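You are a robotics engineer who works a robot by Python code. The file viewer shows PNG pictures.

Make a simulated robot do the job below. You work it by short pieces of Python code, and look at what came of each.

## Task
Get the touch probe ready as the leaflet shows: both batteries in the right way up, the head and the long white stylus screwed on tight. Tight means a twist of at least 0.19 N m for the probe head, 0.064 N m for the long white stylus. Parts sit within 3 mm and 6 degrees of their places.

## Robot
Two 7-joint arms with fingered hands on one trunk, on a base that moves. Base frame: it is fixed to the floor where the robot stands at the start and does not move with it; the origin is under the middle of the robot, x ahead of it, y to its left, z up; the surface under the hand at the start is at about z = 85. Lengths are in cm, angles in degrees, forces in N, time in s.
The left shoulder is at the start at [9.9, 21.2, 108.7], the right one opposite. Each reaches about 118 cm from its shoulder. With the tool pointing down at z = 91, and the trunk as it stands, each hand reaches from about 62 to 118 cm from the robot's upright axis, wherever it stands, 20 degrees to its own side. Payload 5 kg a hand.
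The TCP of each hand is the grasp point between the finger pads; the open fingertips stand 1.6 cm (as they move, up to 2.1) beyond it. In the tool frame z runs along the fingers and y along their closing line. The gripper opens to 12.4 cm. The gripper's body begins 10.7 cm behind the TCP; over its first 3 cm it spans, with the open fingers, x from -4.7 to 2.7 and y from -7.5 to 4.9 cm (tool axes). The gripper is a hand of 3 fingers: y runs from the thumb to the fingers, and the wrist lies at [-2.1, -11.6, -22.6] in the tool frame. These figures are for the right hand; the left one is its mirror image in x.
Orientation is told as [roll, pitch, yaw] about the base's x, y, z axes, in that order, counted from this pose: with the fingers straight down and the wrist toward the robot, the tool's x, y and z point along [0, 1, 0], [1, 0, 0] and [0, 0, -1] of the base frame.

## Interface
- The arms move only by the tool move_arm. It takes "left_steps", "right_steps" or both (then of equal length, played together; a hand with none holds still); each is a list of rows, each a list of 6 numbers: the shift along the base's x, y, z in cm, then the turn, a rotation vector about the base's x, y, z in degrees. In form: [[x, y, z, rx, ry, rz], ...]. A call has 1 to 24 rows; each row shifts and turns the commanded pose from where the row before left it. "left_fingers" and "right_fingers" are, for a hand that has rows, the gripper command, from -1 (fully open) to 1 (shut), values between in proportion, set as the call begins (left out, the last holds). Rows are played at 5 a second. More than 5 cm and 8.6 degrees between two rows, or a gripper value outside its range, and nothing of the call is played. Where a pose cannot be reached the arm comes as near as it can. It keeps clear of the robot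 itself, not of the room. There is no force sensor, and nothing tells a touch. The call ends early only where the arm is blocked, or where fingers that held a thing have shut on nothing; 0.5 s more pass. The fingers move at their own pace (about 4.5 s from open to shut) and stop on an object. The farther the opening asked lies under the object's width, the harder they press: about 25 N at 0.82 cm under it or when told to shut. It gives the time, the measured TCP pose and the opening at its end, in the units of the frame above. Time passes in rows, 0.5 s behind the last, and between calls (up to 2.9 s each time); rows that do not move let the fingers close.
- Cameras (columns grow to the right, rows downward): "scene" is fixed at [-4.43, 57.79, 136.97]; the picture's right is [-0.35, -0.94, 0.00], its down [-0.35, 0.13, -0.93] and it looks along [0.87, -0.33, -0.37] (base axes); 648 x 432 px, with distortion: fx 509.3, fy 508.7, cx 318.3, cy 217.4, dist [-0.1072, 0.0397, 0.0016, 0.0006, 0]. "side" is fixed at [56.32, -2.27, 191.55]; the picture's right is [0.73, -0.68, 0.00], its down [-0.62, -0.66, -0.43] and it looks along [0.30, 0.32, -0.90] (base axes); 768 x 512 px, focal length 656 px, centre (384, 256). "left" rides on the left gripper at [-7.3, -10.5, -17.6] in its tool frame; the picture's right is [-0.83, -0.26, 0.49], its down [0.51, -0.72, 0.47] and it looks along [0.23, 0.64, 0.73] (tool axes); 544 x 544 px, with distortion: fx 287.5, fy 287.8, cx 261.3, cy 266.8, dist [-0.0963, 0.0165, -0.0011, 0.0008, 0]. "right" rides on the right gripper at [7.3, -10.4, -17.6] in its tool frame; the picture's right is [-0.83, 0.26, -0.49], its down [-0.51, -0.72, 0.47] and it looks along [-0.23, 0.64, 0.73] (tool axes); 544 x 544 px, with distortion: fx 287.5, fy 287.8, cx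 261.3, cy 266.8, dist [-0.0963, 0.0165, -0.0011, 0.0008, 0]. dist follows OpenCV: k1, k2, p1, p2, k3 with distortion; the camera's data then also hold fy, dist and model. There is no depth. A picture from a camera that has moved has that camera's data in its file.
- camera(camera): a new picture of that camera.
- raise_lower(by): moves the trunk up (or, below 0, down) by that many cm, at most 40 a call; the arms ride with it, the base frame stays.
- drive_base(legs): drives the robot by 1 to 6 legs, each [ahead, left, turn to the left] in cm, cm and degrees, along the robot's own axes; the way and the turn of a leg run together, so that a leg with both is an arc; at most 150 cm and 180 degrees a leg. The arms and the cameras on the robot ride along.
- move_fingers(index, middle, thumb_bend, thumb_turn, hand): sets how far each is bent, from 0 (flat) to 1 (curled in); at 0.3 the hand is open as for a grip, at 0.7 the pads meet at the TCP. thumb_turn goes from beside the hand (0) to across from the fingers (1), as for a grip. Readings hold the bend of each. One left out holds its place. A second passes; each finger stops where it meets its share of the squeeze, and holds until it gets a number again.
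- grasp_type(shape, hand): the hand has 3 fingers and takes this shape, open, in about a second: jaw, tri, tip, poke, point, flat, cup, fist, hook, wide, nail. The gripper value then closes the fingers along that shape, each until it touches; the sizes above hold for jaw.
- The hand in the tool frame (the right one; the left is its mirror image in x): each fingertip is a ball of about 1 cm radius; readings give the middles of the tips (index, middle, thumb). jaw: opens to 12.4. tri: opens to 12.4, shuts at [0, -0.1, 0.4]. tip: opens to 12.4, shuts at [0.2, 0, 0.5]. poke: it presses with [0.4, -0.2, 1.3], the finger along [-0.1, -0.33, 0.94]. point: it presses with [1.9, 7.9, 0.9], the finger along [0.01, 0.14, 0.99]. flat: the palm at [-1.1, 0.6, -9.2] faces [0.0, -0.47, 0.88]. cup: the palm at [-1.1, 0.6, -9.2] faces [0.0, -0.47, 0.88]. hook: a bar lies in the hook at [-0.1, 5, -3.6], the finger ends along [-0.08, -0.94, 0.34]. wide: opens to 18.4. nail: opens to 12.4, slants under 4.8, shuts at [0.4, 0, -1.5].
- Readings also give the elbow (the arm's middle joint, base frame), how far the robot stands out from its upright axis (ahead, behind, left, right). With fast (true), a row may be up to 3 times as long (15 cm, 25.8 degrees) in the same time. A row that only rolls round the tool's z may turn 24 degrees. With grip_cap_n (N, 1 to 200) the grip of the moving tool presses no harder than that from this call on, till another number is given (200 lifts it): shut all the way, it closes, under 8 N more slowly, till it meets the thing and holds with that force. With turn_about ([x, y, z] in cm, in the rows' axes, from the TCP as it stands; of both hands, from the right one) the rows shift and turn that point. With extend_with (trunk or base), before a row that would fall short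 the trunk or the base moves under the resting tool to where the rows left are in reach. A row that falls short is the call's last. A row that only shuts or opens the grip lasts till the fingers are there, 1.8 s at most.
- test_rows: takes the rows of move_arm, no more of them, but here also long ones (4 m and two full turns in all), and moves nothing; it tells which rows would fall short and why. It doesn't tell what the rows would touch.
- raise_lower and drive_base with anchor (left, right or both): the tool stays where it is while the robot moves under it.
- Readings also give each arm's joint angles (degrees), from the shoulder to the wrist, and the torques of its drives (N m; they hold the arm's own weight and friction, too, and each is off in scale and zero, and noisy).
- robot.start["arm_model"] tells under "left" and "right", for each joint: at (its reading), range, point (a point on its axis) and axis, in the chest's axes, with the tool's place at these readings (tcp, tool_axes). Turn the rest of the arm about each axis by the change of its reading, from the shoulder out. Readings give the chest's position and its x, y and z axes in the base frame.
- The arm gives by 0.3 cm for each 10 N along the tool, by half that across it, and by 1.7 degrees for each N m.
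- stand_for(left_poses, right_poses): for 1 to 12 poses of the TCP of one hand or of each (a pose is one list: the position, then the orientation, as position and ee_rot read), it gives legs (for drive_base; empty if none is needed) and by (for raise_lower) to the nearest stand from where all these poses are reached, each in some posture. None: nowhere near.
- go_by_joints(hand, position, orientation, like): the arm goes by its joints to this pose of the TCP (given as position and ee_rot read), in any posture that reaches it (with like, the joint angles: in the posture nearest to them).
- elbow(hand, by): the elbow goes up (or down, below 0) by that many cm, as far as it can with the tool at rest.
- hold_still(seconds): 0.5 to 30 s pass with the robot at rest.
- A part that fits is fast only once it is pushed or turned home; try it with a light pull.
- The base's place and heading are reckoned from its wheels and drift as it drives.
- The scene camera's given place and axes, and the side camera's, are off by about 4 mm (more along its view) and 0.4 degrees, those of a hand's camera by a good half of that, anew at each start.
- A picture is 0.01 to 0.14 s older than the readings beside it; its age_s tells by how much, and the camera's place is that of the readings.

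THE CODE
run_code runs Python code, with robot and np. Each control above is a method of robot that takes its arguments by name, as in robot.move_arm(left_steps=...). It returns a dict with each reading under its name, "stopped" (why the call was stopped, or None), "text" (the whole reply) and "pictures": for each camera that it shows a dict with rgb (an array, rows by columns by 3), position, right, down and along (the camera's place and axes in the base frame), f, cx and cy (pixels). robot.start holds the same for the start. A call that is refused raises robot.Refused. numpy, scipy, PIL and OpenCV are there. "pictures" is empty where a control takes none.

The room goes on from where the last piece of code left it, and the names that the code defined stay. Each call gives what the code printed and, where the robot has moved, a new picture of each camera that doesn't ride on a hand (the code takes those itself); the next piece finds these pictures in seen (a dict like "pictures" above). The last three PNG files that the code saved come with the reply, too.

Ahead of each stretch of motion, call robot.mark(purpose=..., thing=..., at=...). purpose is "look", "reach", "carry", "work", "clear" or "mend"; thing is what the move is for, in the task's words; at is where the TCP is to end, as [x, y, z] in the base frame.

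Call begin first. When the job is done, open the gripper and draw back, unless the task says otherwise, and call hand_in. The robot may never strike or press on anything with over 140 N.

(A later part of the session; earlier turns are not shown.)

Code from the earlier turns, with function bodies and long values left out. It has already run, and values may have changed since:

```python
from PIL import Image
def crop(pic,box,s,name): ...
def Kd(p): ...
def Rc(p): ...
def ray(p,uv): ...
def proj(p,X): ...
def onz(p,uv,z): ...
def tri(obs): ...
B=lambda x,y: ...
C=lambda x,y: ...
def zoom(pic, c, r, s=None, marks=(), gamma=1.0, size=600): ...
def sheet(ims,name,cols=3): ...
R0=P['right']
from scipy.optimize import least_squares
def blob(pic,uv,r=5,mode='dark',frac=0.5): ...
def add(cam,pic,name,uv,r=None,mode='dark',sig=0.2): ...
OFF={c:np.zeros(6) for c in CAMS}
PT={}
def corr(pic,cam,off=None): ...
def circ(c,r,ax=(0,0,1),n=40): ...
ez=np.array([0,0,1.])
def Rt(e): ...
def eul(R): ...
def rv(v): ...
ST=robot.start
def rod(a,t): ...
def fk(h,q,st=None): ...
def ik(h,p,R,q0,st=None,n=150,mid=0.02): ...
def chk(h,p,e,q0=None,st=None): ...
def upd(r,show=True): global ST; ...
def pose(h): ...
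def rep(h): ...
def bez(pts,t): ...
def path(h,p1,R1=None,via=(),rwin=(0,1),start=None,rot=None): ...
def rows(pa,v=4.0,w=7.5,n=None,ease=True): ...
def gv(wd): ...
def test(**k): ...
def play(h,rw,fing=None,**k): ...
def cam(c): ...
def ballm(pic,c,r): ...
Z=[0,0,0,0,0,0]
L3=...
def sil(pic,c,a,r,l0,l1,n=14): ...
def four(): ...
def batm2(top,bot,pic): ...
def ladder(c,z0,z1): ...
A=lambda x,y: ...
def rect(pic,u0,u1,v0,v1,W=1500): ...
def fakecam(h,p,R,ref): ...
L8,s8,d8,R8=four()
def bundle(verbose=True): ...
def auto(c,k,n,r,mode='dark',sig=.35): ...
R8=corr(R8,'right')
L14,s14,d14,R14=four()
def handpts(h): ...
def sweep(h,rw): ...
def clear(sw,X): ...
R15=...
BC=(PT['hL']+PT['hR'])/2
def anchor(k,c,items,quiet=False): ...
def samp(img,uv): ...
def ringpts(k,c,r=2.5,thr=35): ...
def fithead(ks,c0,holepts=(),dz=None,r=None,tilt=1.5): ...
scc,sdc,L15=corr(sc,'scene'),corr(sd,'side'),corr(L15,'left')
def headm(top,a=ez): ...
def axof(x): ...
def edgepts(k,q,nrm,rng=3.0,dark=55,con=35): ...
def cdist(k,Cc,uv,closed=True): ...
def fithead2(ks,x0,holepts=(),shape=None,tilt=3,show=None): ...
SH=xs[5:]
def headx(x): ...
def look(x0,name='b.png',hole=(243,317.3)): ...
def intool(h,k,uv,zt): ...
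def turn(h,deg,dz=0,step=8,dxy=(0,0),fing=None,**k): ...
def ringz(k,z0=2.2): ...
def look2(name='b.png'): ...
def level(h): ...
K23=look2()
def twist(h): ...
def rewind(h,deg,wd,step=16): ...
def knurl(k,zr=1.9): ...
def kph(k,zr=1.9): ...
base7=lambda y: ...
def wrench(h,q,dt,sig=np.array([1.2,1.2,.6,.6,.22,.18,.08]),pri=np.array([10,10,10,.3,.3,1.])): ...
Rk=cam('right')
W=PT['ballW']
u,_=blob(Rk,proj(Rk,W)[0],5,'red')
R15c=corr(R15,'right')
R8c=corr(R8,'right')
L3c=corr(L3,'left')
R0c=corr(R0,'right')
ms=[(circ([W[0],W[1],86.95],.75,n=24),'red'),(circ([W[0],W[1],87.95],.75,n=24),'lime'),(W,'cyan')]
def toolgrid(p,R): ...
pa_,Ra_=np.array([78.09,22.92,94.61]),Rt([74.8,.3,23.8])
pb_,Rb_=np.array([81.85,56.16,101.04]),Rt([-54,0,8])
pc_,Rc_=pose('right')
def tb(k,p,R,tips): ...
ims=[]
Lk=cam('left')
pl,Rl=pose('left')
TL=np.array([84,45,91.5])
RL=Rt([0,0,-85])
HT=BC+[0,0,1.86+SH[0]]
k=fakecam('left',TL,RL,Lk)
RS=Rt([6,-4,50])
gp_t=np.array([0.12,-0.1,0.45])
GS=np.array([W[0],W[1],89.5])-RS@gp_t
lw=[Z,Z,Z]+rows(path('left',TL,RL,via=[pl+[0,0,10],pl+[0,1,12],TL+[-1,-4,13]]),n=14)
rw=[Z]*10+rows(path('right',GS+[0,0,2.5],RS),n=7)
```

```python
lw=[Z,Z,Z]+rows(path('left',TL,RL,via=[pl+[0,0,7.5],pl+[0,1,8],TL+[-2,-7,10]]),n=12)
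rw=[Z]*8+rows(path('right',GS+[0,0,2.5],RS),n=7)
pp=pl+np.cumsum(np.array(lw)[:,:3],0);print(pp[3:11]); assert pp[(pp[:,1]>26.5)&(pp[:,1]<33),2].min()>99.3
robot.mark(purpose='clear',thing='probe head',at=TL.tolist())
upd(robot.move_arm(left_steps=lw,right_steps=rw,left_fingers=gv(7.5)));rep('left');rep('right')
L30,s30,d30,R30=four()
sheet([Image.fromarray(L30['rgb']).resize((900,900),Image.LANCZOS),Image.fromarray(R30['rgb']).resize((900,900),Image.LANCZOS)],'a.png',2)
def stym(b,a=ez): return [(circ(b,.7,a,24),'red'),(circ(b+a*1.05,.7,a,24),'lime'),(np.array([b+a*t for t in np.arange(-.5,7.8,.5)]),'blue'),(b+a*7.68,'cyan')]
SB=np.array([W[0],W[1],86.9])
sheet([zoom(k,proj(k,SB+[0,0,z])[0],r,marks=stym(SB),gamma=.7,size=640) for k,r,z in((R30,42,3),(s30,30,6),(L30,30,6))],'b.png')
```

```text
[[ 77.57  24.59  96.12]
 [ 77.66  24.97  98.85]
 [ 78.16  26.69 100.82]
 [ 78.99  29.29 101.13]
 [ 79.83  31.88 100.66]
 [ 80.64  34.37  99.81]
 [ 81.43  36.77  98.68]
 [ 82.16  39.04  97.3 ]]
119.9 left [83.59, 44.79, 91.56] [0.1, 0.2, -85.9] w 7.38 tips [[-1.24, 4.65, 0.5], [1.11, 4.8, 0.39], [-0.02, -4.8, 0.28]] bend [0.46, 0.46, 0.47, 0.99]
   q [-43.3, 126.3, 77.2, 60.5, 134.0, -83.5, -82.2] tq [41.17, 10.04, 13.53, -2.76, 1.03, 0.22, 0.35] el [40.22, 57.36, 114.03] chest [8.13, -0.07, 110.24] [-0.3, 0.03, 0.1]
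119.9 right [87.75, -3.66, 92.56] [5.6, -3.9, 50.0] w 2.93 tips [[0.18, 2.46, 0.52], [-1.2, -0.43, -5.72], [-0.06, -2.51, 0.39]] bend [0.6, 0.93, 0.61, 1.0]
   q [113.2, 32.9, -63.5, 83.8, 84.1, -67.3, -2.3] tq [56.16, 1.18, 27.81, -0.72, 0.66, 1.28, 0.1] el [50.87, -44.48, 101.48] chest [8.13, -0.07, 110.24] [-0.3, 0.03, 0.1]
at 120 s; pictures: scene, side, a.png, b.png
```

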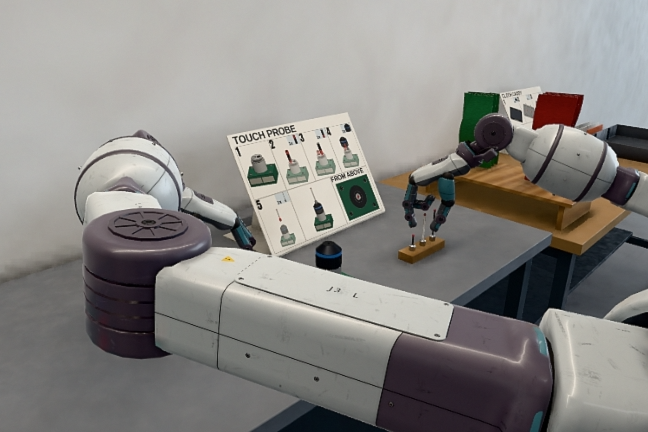

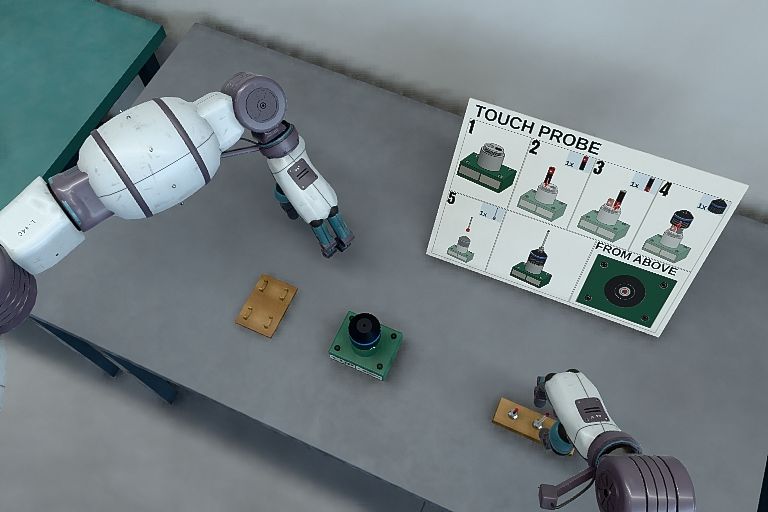

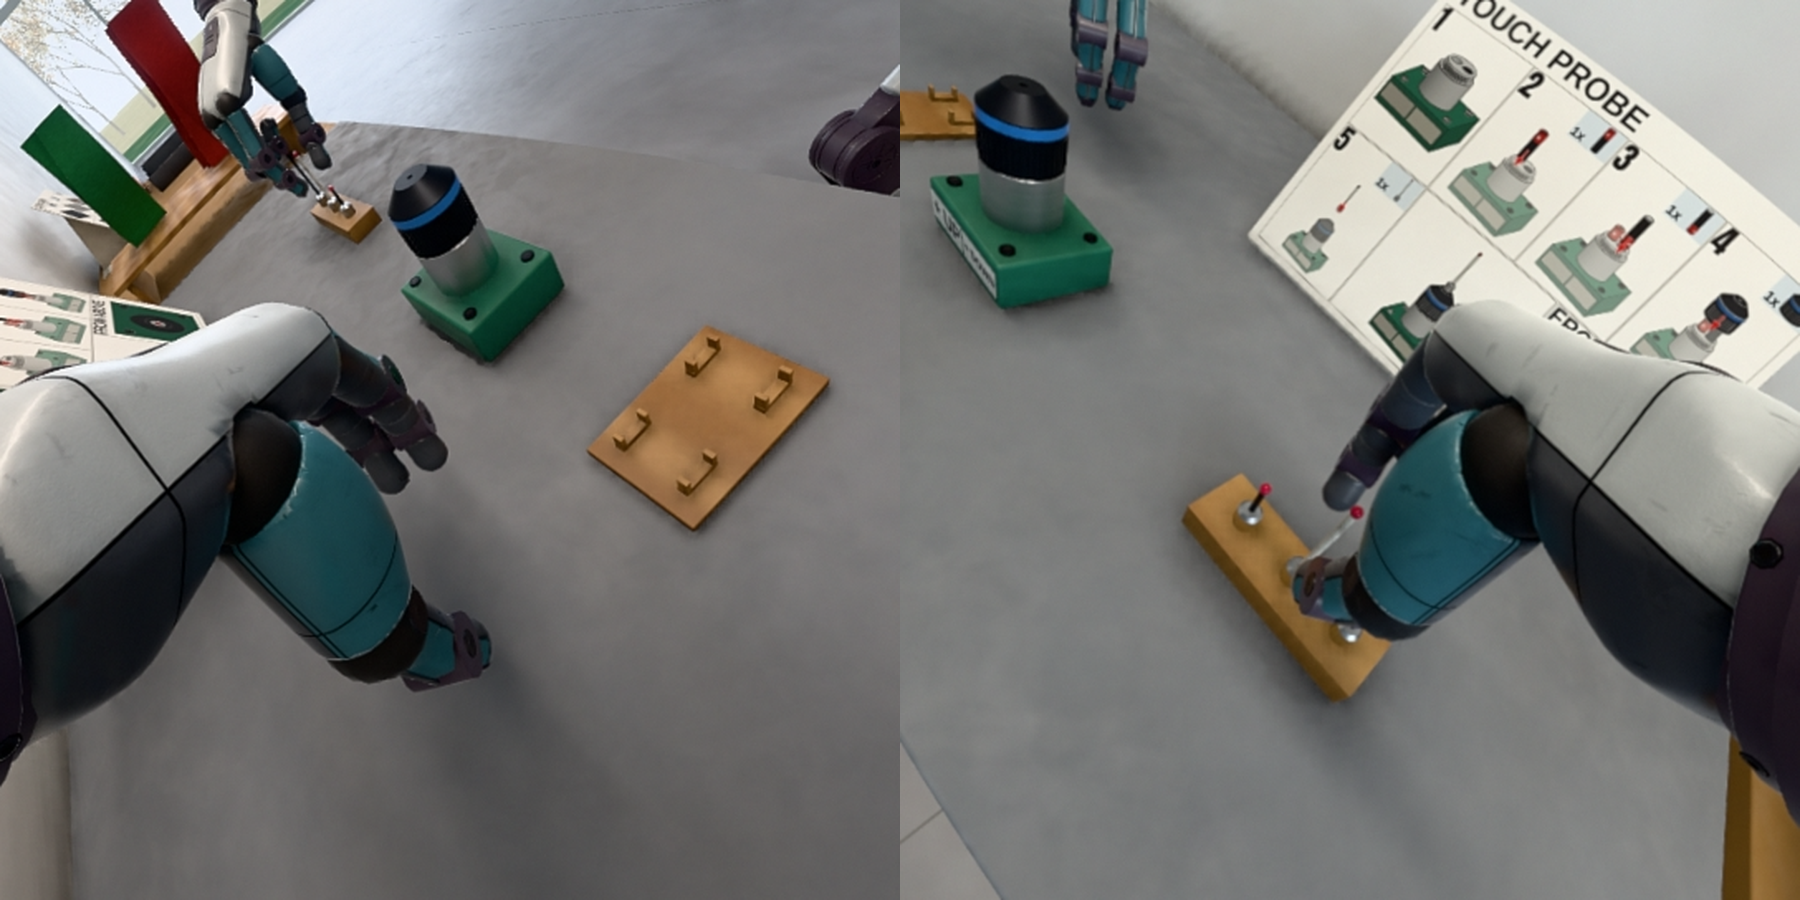

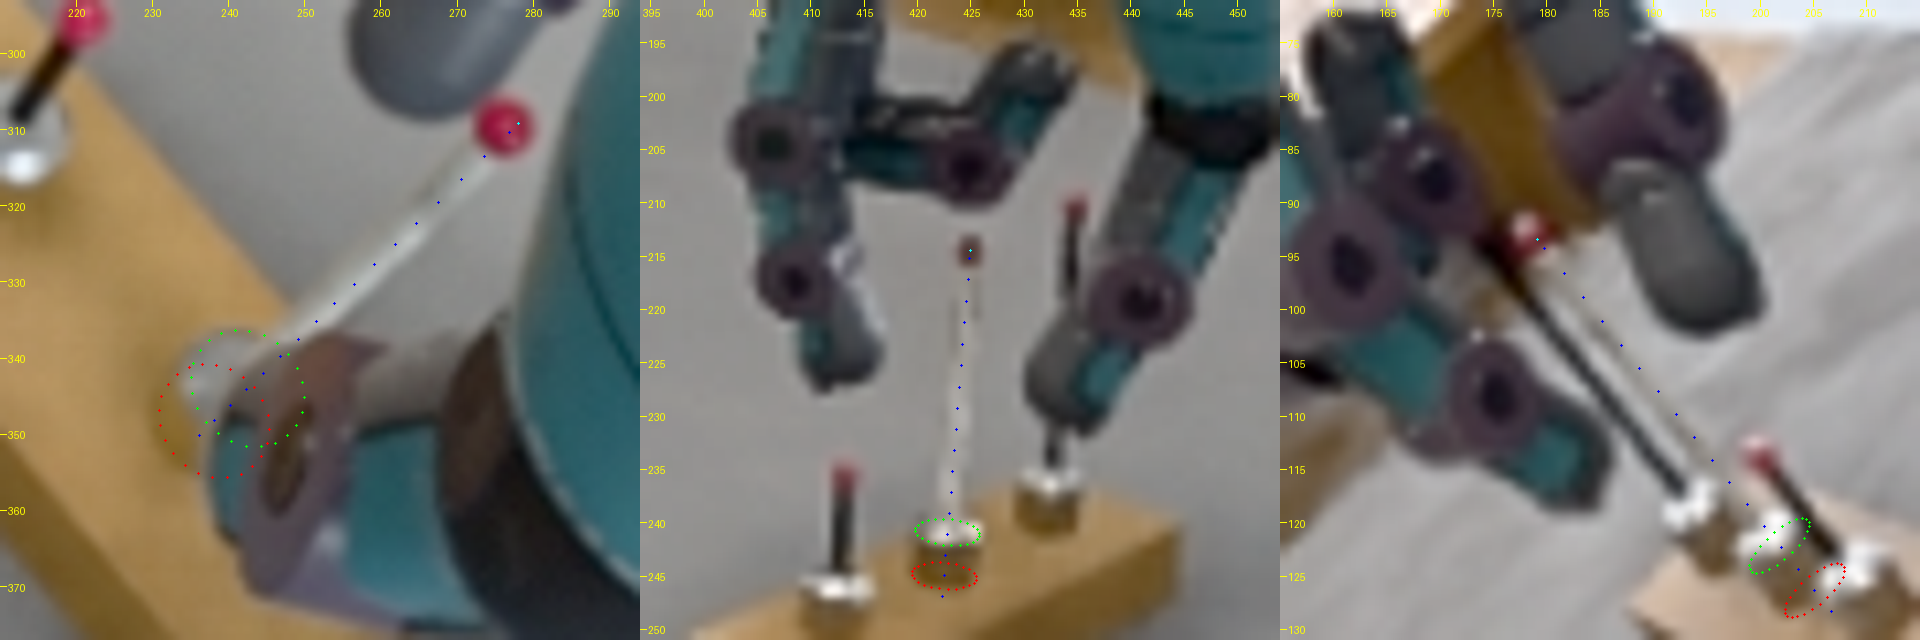

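```python
LB=[('bFL',6),('bBL',6),('bBR',5)]
L30a=anchor(L30,'left',LB);R30a=anchor(R30,'right',[('bFL',7),('bFR',7),('bBR',7)])
p,R=pose('right');u,_=blob(R30,(276.2,309.8),7,'red');us,_=blob(R30,(220.7,296),6,'red');print(u,us,proj(R30,PT['ballS']))
Wh=onz(R30,u,W[2]);print('ball by own cam',Wh,W,'in tool',R.T@(Wh-p))
ti,e=tri([(s30,(412.7,223)),(L30a,(181,113.6))]);print('index',ti,e,p+R@[.18,2.46,.55])
tt,e=tri([(s30,(434.2,227.0)),(L30a,(194.5,97))]);print('thumb',tt,e,p+R@[0,-2.6,.38])
m=(ti+tt)/2;print('stem from mid, tool axes',R.T@(np.r_[W[:2],m[2]]-m))
sheet([zoom(k,proj(k,p)[0],r,marks=stym(SB)+tb(k,p,R,[[.18,2.46,.55],[0,-2.6,.38]]),gamma=.7,size=640) for k,r in((R30,56),(s30,24),(L30a,24))],'b.png')
```

```text
left bFL [-1.03 -0.47] 50
left bBL [-1.02 -0.93] 48
left bBR [-0.62 -0.51] 35
right bFL [-0.8 -0.3] 53
right bFR [-0.94 -0.2 ] 63
right bBR [-0.82 -0.16] 44
[276.25 309.52] [220.94 295.58] [[222.41 295.37]]
ball by own cam [87.78 -3.49 94.58] [87.93 -3.5  94.58] in tool [ 0.28  0.28 -1.99]
index [89.53 -1.4  92.16] [0.01, 0.01] [89.17 -1.6  92.2 ]
thumb [86.35 -5.22 91.86] [0.02, 0.02] [86.07 -5.6  92.01]
stem from mid, tool axes [-0.12 -0.15 -0.02]
at 120 s; pictures: b.png
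```

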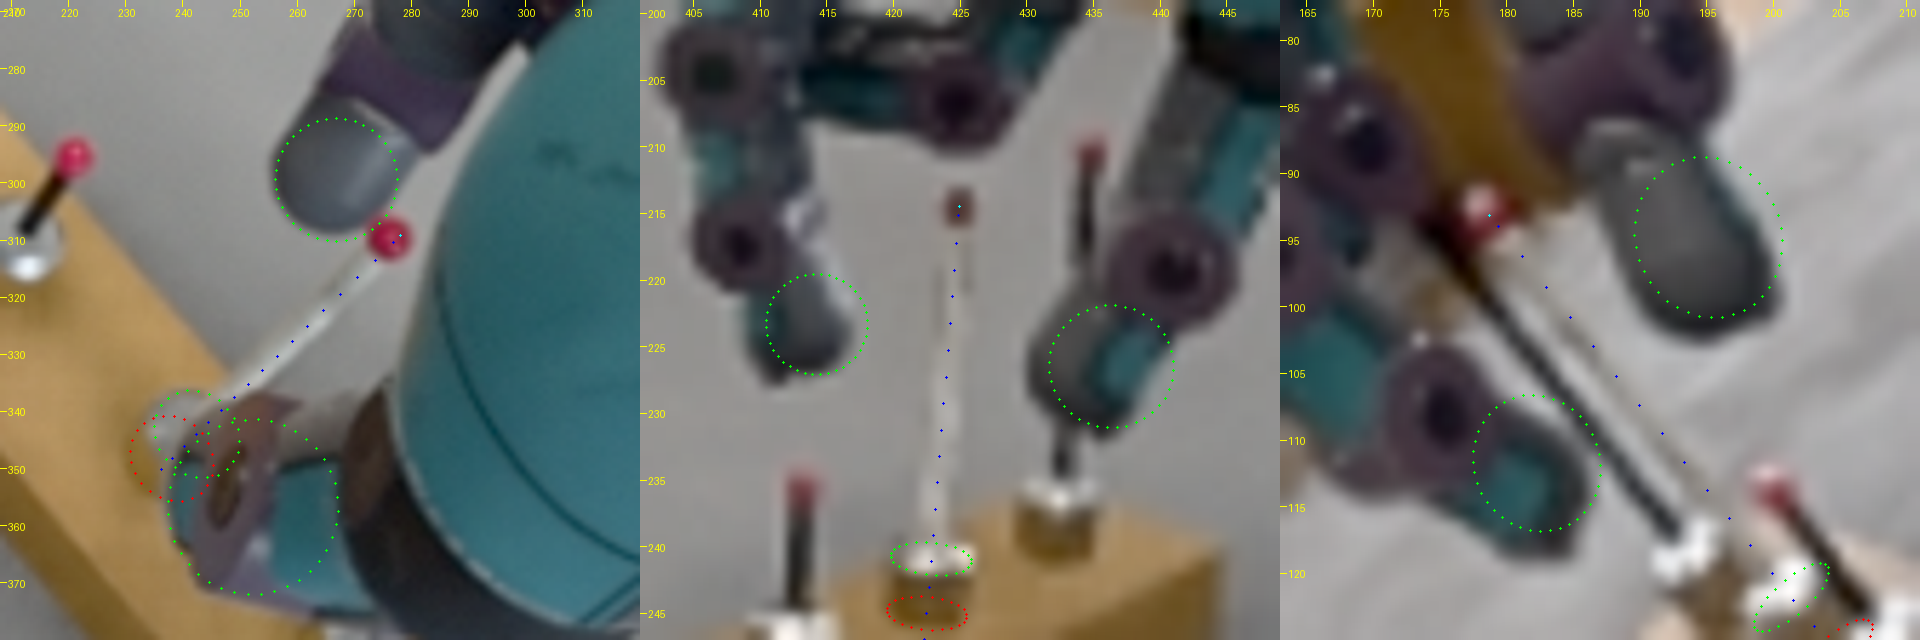

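```python
def anchor2(k,c,ob):
    f=lambda x:np.r_[x/np.array([.2]*3+[.15]*3),((proj(corr(k,c,OFF[c]+x),[o[0] for o in ob])-np.array([o[1] for o in ob]))/.25).ravel()]
    s=least_squares(f,np.zeros(6));print(c,s.x,(s.fun[6:]*.25));return corr(k,c,OFF[c]+s.x)
obR=[(PT[n],blob(R30,proj(R30a,PT[n])[0],7)[0]) for n in('bFL','bFR','bBR')]+[(W,u),(PT['ballS'],us)]
R30b=anchor2(R30,'right',obR);print(R30b['position']-R30['position'])
obL=[(PT[n],blob(L30,proj(L30a,PT[n])[0],r)[0]) for n,r in LB]+[(W,(178.1,93.2)),(PT['ballS'],(199.9,113.8))]
L30b=anchor2(L30,'left',obL)
ti,e=tri([(s30,(412.7,223)),(L30b,(181.2,113.6)),(R30b,(266.3,298.3))]);print('index',ti,e)
tt,e=tri([(s30,(434.5,227.0)),(L30b,(194.8,96.6)),(R30b,(252.4,355.5))]);print('thumb',tt,e)
m=(ti+tt)/2;print('stem from mid',np.r_[W[:2],m[2]]-m,'tool axes',R.T@(np.r_[W[:2],m[2]]-m),'idx-thumb',R.T@(ti-tt))
```

```text
right [ 0.12 -0.02  0.01  0.01 -0.01  0.1 ] [-0.01  0.03 -0.01  0.01 -0.02  0.02  0.05  0.02 -0.01 -0.08]
[ 0.1  -0.02  0.05]
left [ 0.02  0.07 -0.04  0.02 -0.11 -0.09] [ 0.01 -0.19  0.09  0.24 -0.26 -0.04  0.16 -0.05  0.05  0.05]
index [89.45 -1.41 92.11] [0.1, 0.03, 0.07]
thumb [86.34 -5.43 91.79] [0.12, 0.1, 0.09]
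stem from mid [ 0.04 -0.08  0.  ] tool axes [-0.08 -0.04 -0.01] idx-thumb [0.2  5.09 0.05]
at 120 s; pictures: none, as the robot has not moved
```

```python
robot.mark(purpose='reach',thing='long white stylus',at=(p+[.08,-.05,-2.45]).round(1).tolist())
play('right',[[.04,-.03,-.7,0,0,0],[.04,-.02,-.9,0,0,0],[0,0,-.6,0,0,0],[0,0,-.25,0,0,0]],gv(1.9))
play('right',[Z],1,grip_cap_n=12)
L31,s31,d31,R31=four();L31=anchor(L31,'left',LB,True)
sheet([zoom(k,proj(k,SB+[0,0,z])[0],r,marks=stym(SB),gamma=.7,size=640) for k,r,z in((R31,45,3),(s31,24,4.5),(L31,28,4.5))],'b.png')
```

```text
121.1 right [88.09, -3.78, 90.21] [5.6, -3.8, 49.9] w 1.94 tips [[0.21, 1.77, 0.4], [-1.22, -0.31, -5.67], [0.0, -1.76, 0.34]] bend [0.65, 0.93, 0.65, 1.0]
   q [111.3, 33.1, -63.6, 83.8, 83.2, -65.9, -3.1] tq [56.59, 1.69, 27.96, -0.21, 0.66, 1.25, 0.06] el [50.65, -44.42, 99.89] chest [8.12, -0.09, 110.24] [-0.3, 0.03, 0.1]
122.8 right [88.09, -3.78, 90.22] [5.6, -3.8, 49.9] w 0.03 tips [[0.32, 0.98, 0.49], [-1.15, -0.51, -6.39], [-0.11, -0.78, 0.33]] bend [0.68, 0.97, 0.7, 1.0]
   q [111.4, 33.1, -63.6, 83.8, 83.2, -65.9, -3.1] tq [55.96, 1.11, 28.36, -0.66, 0.69, 1.34, 0.09] el [50.65, -44.42, 99.89] chest [8.13, -0.08, 110.24] [-0.3, 0.03, 0.1]
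at 123 s; pictures: scene, side, b.png
```

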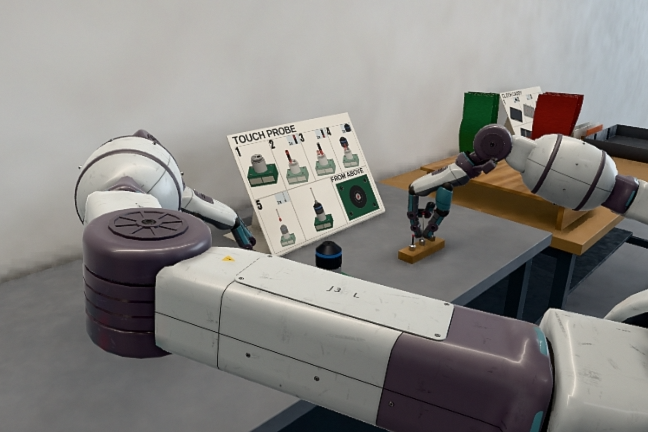

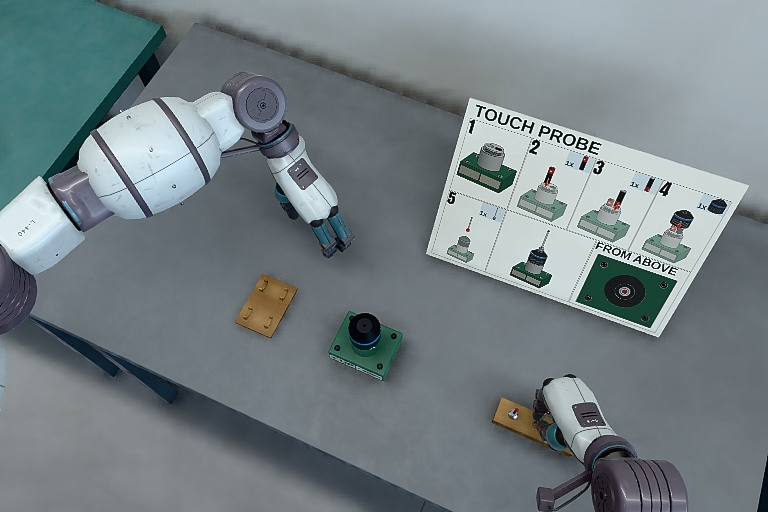

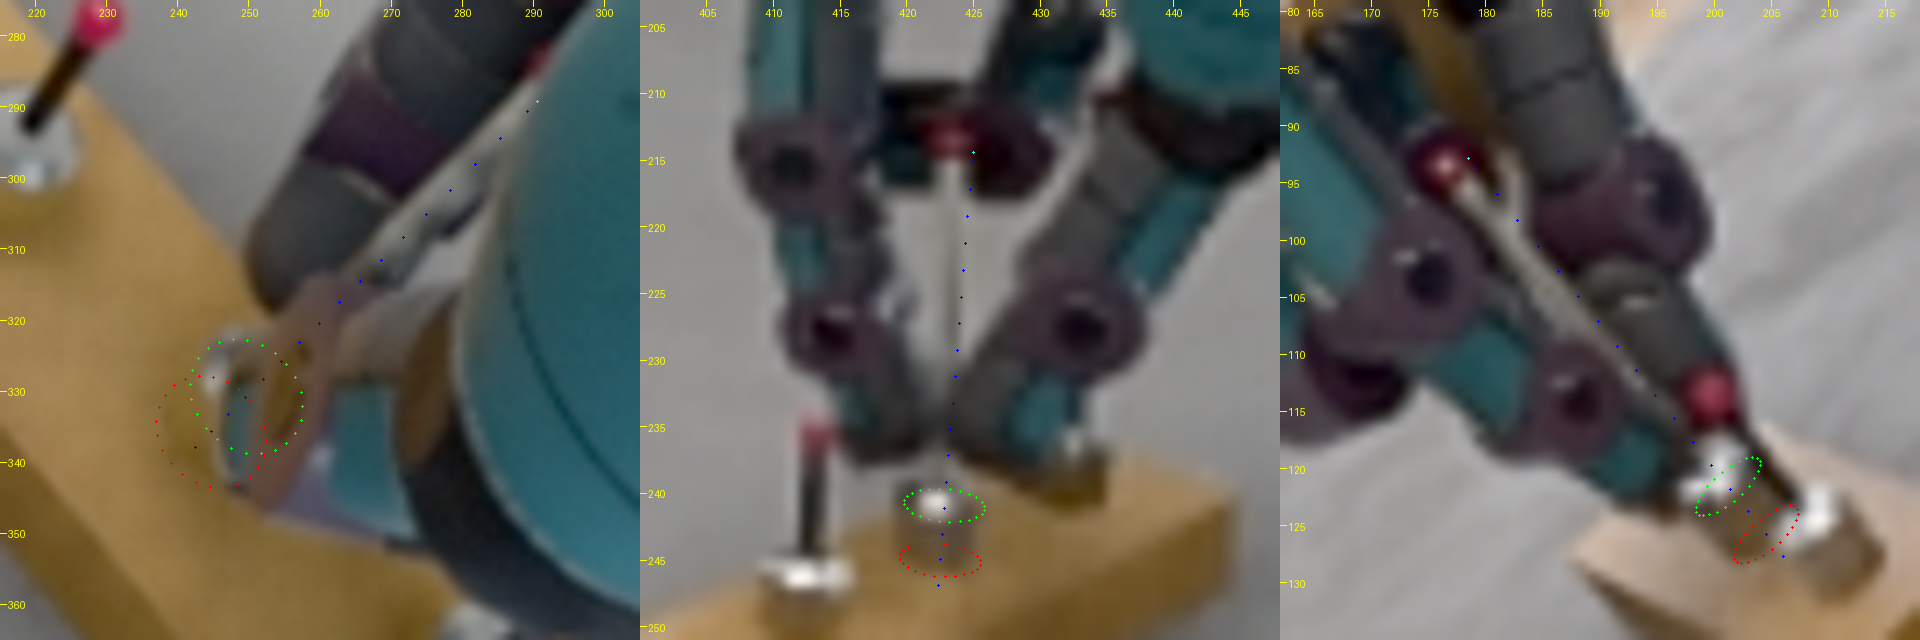

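```python
robot.mark(purpose='carry',thing='long white stylus',at=[77.3,24.5,100.2])
play('right',[[-.05,-.06,.3,0,0,0],[0,0,.5,0,0,0],[0,0,.5,0,0,0]])
L32,s32,d32,R32=four();L32=anchor(L32,'left',LB,True)
sheet([zoom(k,proj(k,SB+[0,0,z])[0],r,marks=stym(SB+[0,0,1.3]),gamma=.7,size=640) for k,r,z in((R32,45,4),(s32,24,5),(L32,28,5))],'b.png')
```

```text
123.7 right [88.04, -3.89, 91.56] [5.6, -3.8, 49.9] w 0.02 tips [[0.32, 0.98, 0.49], [-1.19, -0.38, -7.03], [0.06, -0.79, 0.24]] bend [0.68, 1.0, 0.7, 1.0]
   q [112.1, 33.1, -63.2, 83.8, 83.6, -66.9, -2.9] tq [55.32, 0.59, 27.49, -0.51, 0.72, 1.24, 0.15] el [50.58, -45.03, 100.4] chest [8.13, -0.07, 110.24] [-0.3, 0.03, 0.1]
at 124 s; pictures: scene, side, b.png
```

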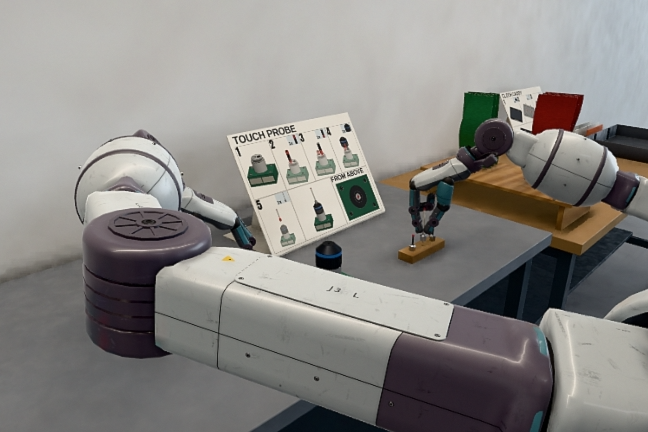

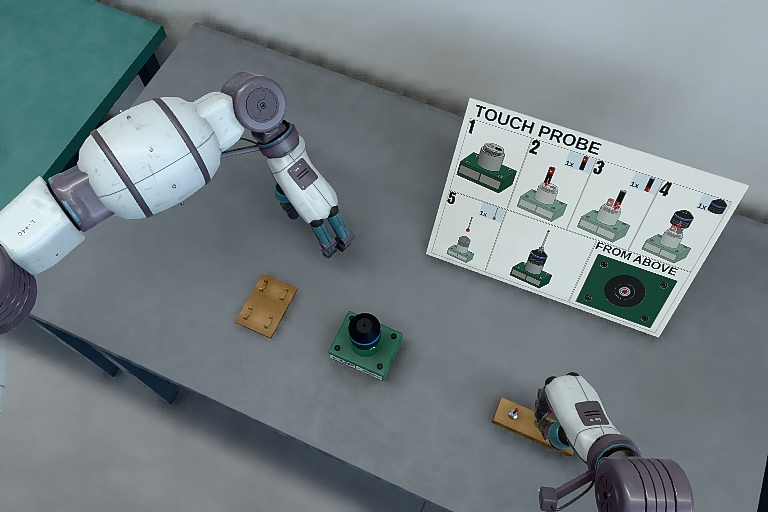

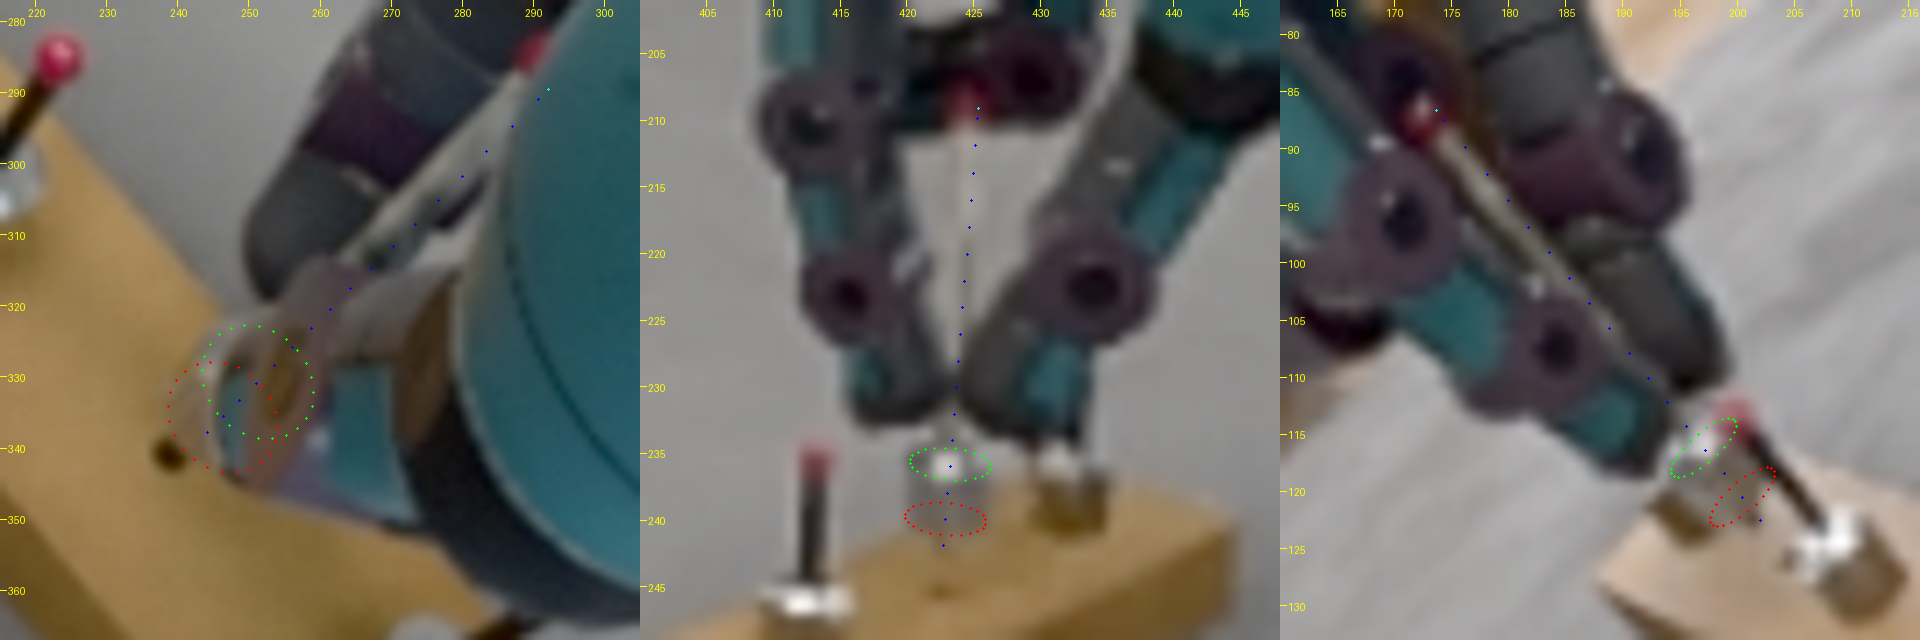

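```python
ball,e=tri([(s32,(424.4,208.8)),(L32,(172.5,87.4))]);cb,e2=tri([(s32,(423,239.8)),(L32,(200.5,120.5))]);print(ball,e,cb,e2)
a=(ball-cb);print(np.linalg.norm(a));a/=np.linalg.norm(a);print(np.degrees(a))
p,R=pose('right');sa_t=R.T@a;sb_t=R.T@(cb-p);print(sa_t,sb_t)
ob=[]
for k,r in((s30,2),(d30,3),(L30b,3),(R30b,4)):
    u0=proj(k,HT)[0];b_,ar=blob(k,u0,r);print(u0,b_,ar)
    if b_ is not None and np.linalg.norm(b_-u0)<1.2 and ar<30: ob.append((k,b_))
print(HT,tri(ob))
sheet([zoom(k,proj(k,HT)[0],r,marks=[(circ(HT,1.15),'yellow'),(HT,'cyan')],gamma=.5,size=480) for k,r in((s30,12),(d30,12),(L30b,18),(R30b,20))],'a.png',4)
Rq=rv([0,0,75])@rv(np.degrees(np.cross(a,ez)))@R;print(eul(Rq),Rq@sa_t)
T=HT+[0,0,2.0]-Rq@sb_t;print(T)
rw=rows(path('right',T,Rq,via=[p+[0,0,10],p+[0,1,14],T+[1,-3,3]],rwin=(.18,1)),v=2.8,w=7.5);print(len(rw));print(np.c_[p+np.cumsum(np.array(rw)[:,:3],0),np.cumsum(np.array(rw)[:,5])])
t=test(right_steps=rw+[[0,0,-1.7,0,0,0]]+[[0,0,0,0,0,-65]]*3)
```

```text
[88.15 -3.37 95.93] [0.02, 0.02] [87.94 -3.52 88.21] [0.02, 0.02]
7.724032215412443
[ 1.59  1.1  57.26]
[ 0.09  0.1  -0.99] [-0.01 -0.01  3.37]
[328.68 243.17] [328.85 243.17] 4.296875
[364.37 325.45] [364.35 325.47] 5.828125
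[247.45 106.44] [247.72 107.03] 6.109375
[74.4  51.04] [74.56 51.51] 9.28125
[77.22 24.55 96.64] (array([77.22, 24.54, 96.6 ]), [0.04, 0.02, 0.03, 0.0])
[  5.09  -5.66 124.94] [-0.  0.  1.]
[ 77.64  24.44 101.98]
16
[[ 88.04  -3.88  92.91   0.  ]
 [ 87.99  -3.7   95.61   0.  ]
 [ 87.78  -3.02  98.21   0.16]
 [ 87.27  -1.56 100.41   4.1 ]
 [ 86.55   0.46 101.88  11.14]
 [ 85.8    2.53 102.76  18.38]
 [ 85.01   4.67 103.33  25.63]
 [ 84.17   6.92 103.72  32.87]
 [ 83.29   9.3  103.95  40.11]
 [ 82.35  11.81 104.05  47.32]
 [ 81.4   14.34 104.03  54.16]
 [ 80.45  16.87 103.87  60.53]
 [ 79.5   19.38 103.58  66.35]
 [ 78.57  21.88 103.09  71.44]
 [ 77.9   23.69 102.48  74.37]
 [ 77.64  24.44 101.98  74.99]]
every row is in reach
right fingertips at the last pose, as now bent (base frame): [[78.2, 23.7, 99.7], [75.5, 24.9, 107.0], [77.3, 25.3, 99.7]]
at 124 s; pictures: scene, side, a.png
```

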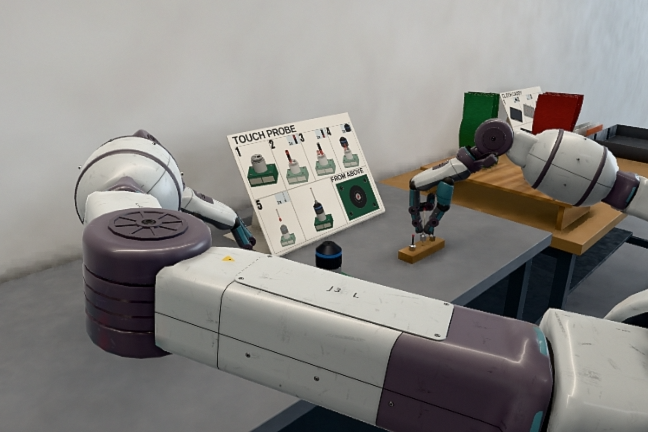

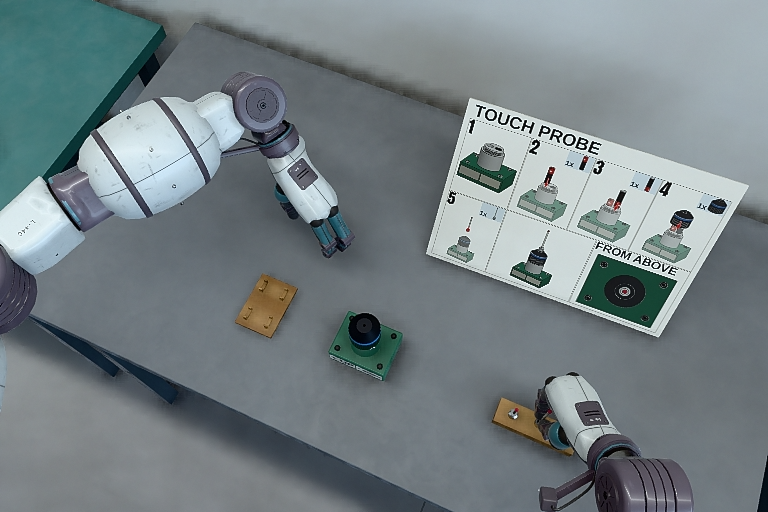

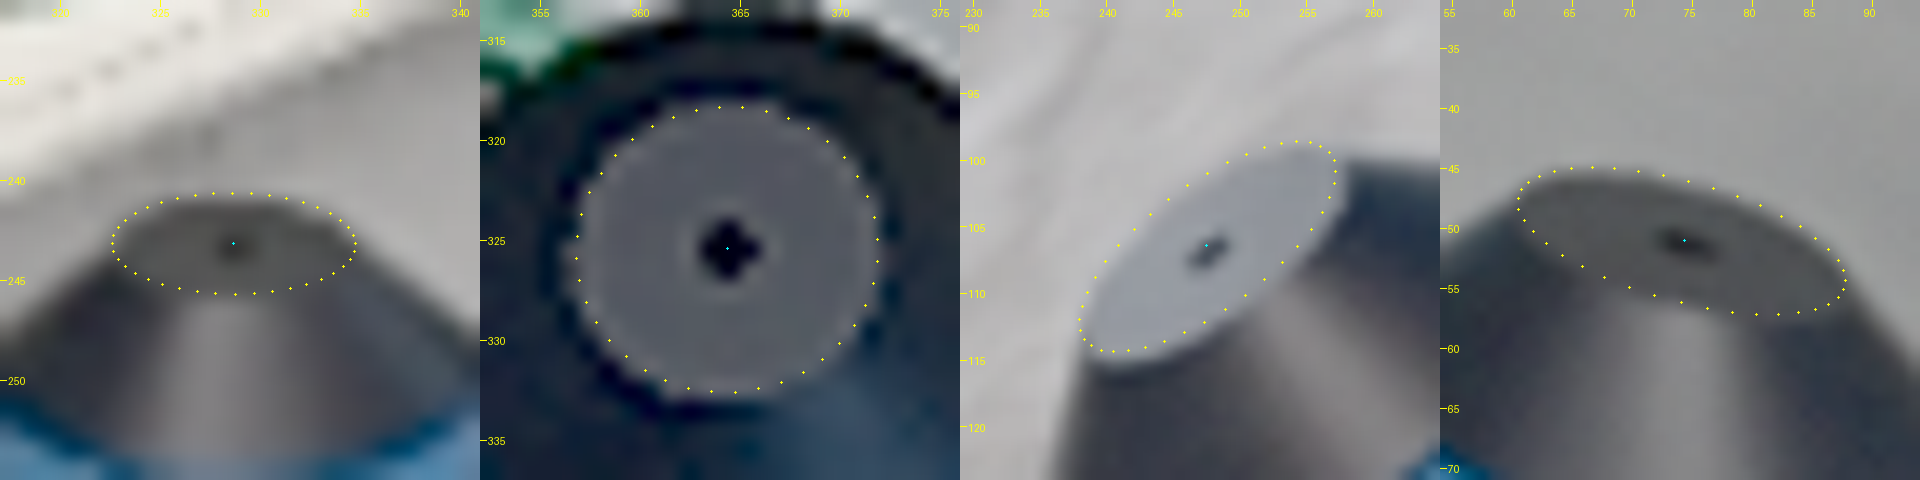

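```python
HT=np.array([77.22,24.54,96.60]);T=HT+[0,0,1.5]-Rq@sb_t
rw=rows(path('right',T,Rq,via=[p+[0,0,10],p+[0,1,14],T+[1,-3,3]],rwin=(.18,1)),v=2.8,w=7.5)
robot.mark(purpose='carry',thing='long white stylus',at=(T-[0,0,1.2]).round(1).tolist())
play('right',rw)
def look3(b,a=ez,name='b.png',marks=True):
    L,s,d,R_=four();L=anchor(L,'left',LB,True);R_=anchor(R_,'right',[('bFR',7),('bFL',7),('bBR',7)],True)
    m=[(circ(b,.7,a,16),'red'),(circ(b+a*1.05,.7,a,16),'lime'),(np.array([b+a*t for t in np.r_[-.5,np.arange(1.5,7.8,.5)]]),'blue'),(b+a*7.7,'cyan'),(HT,'yellow')]
    sheet([zoom(k,proj(k,b+a*z)[0],r,marks=m,gamma=.7,size=600) for k,r,z in((R_,45,3),(s,26,3),(L,56,3))]+[zoom(k,proj(k,b)[0],r,marks=[],gamma=.7,size=600) for k,r in((R_,22),(s,12),(L,20))],name,3)
    return L,s,d,R_
p,R=pose('right');K33=look3(p+R@sb_t,R@sa_t);print(p+R@sb_t-HT)
```

```text
127.4 right [77.55, 24.46, 101.36] [5.3, -5.8, 124.8] w 0.02 tips [[0.32, 0.98, 0.49], [-1.19, -0.38, -7.03], [0.01, -0.93, 0.2]] bend [0.68, 1.0, 0.7, 1.0]
   q [128.0, -5.1, -69.5, 43.8, 119.5, -96.9, -67.4] tq [59.42, -0.13, 20.81, -0.75, 1.36, 0.15, 0.16] el [56.98, -13.92, 111.62] chest [8.28, -0.07, 109.87] [-0.3, 0.03, 0.1]
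[-0.11  0.02  1.42]
at 127 s; pictures: scene, side, b.png
```

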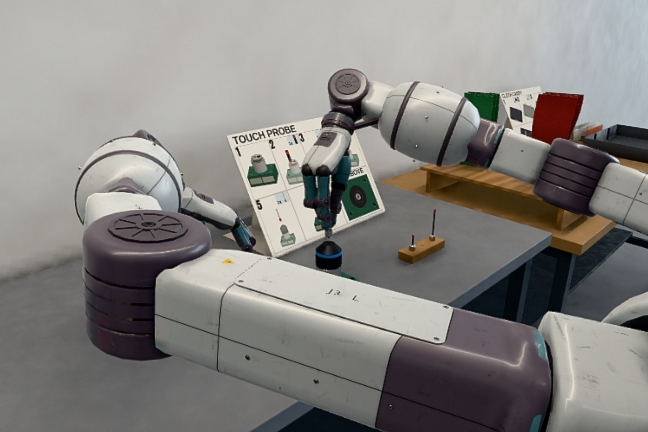

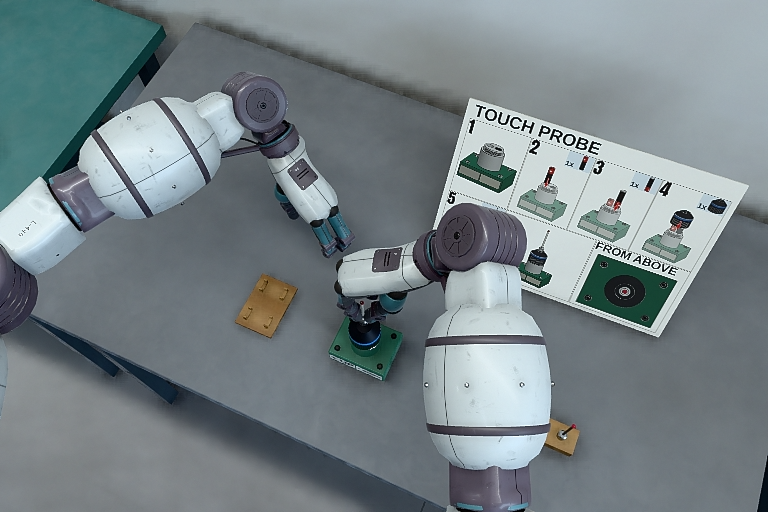

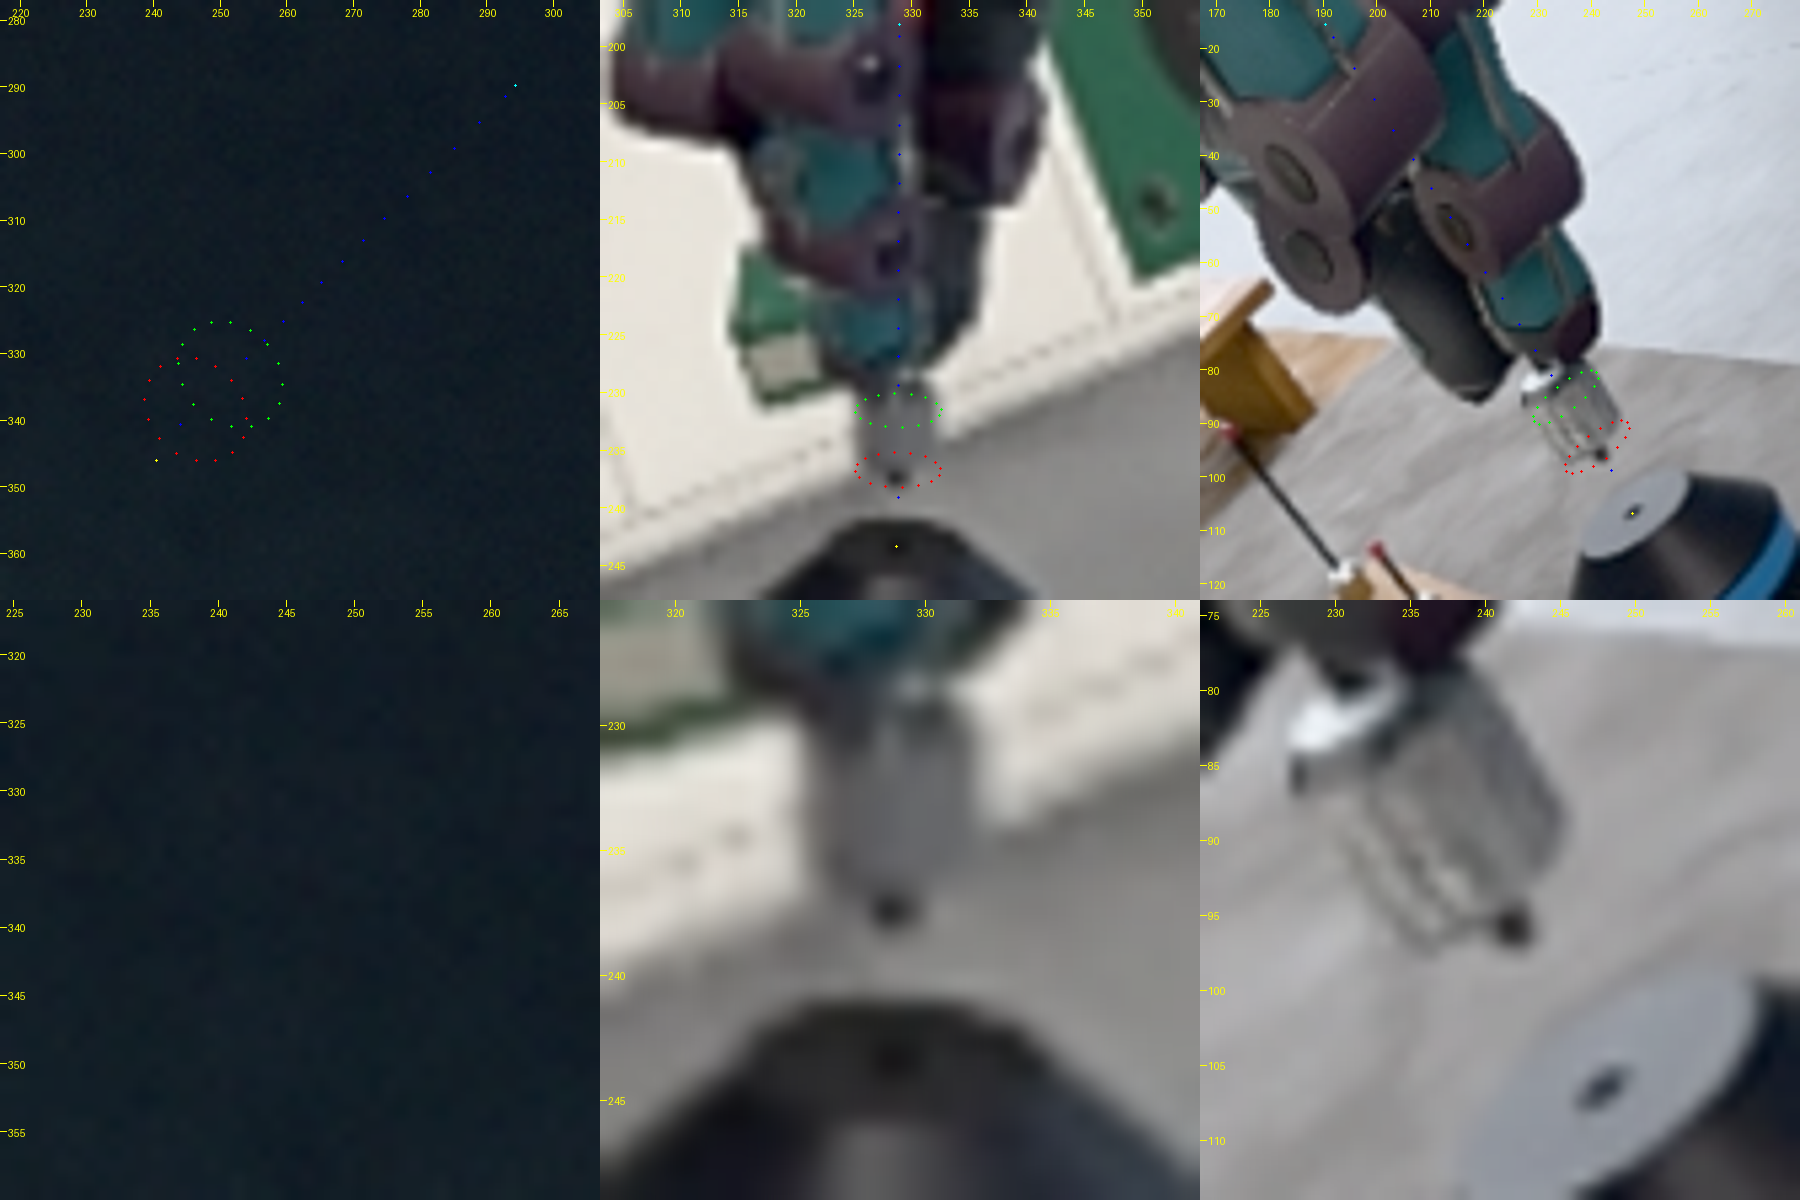

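```python
def camclear(h,q):
    pp,RR,ps,ax=fk(h,q);c=pp+RR@np.array([7.3 if h=='right' else -7.3,-10.4,-17.6]);v=c-ps[5];al=v@ax[4];return round(float(al),1),round(float(np.linalg.norm(v-al*ax[4])),1)
q=ST['right_joint angles'];print('now',camclear('right',q))
for qq in([-39.0,132.4,76.8,79.5,137.2,-84.5,-83.0],[-41.9,141.7,79.2,70.4,133.3,-107.9,-115.2],[-40.5,137,78,75,135,-96,-99],ST['left_joint angles']): print('left',camclear('left',qq))
p,R=pose('right');qq=q
for dy in range(0,200,15):
    qq,ep,er,el,wr=ik('right',p,rv([0,0,-dy])@R,qq,n=25,mid=0.0);print(125-dy,qq.round(),round(ep,2),camclear('right',qq))
L33,s33,d33,R33=K33
st,e=tri([(s33,(328.65,237.4)),(L33,(241.8,95.8))]);so,e2=tri([(s33,(328.7,243.3)),(L33,(247.8,106.6))]);print(st-so,e,so,e2)
ct,e=tri([(s33,(328.6,229.6)),(L33,(233.0,82.2))]);print('collar top',ct-so,e)
sheet([Image.fromarray(R33['rgb']),Image.fromarray(L33['rgb'])],'a.png',2)
```

```text
now (-10.0, 3.9)
left (9.1, 5.6)
left (8.7, 6.2)
left (9.4, 5.1)
left (9.0, 5.7)
125 [128.  -5. -70.  43. 119. -97. -67.] 0.0 (-10.0, 3.9)
110 [127.   1. -70.  56. 117. -85. -51.] 0.0 (-8.2, 6.9)
95 [127.   7. -73.  66. 112. -74. -35.] 0.0 (-5.4, 9.2)
80 [129.  11. -76.  75. 105. -64. -16.] 0.0 (-2.0, 10.5)
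65 [132.  14. -82.  82.  96. -57.   6.] 0.0 (1.6, 10.6)
50 [136.  15. -87.  88.  85. -55.  30.] 0.0 (5.0, 9.5)
35 [140.  14. -90.  91.  75. -59.  52.] 0.0 (7.7, 7.5)
20 [142.  11. -93.  93.  68. -67.  71.] 0.0 (9.4, 5.1)
5 [144.   8. -95.  92.  66. -76.  86.] 0.0 (10.1, 3.5)
-10 [145.   4. -96.  89.  66. -86.  99.] 0.0 (10.0, 4.0)
-25 [146.  -1. -97.  85.  69. -95. 110.] 0.0 (9.1, 5.6)
-40 [ 146.   -6.  -97.   78.   72. -104.  120.] 0.0 (7.8, 7.3)
-55 [ 145.  -10.  -97.   70.   76. -112.  129.] 0.0 (6.3, 8.7)
-70 [ 148.  -16. -103.   60.   86. -115.  138.] 0.0 (5.1, 9.4)
[-0.07  0.04  1.26] [0.0, 0.0] [77.19 24.55 96.62] [0.01, 0.01]
collar top [-0.04  0.06  2.82] [0.02, 0.02]
at 127 s; pictures: a.png
```

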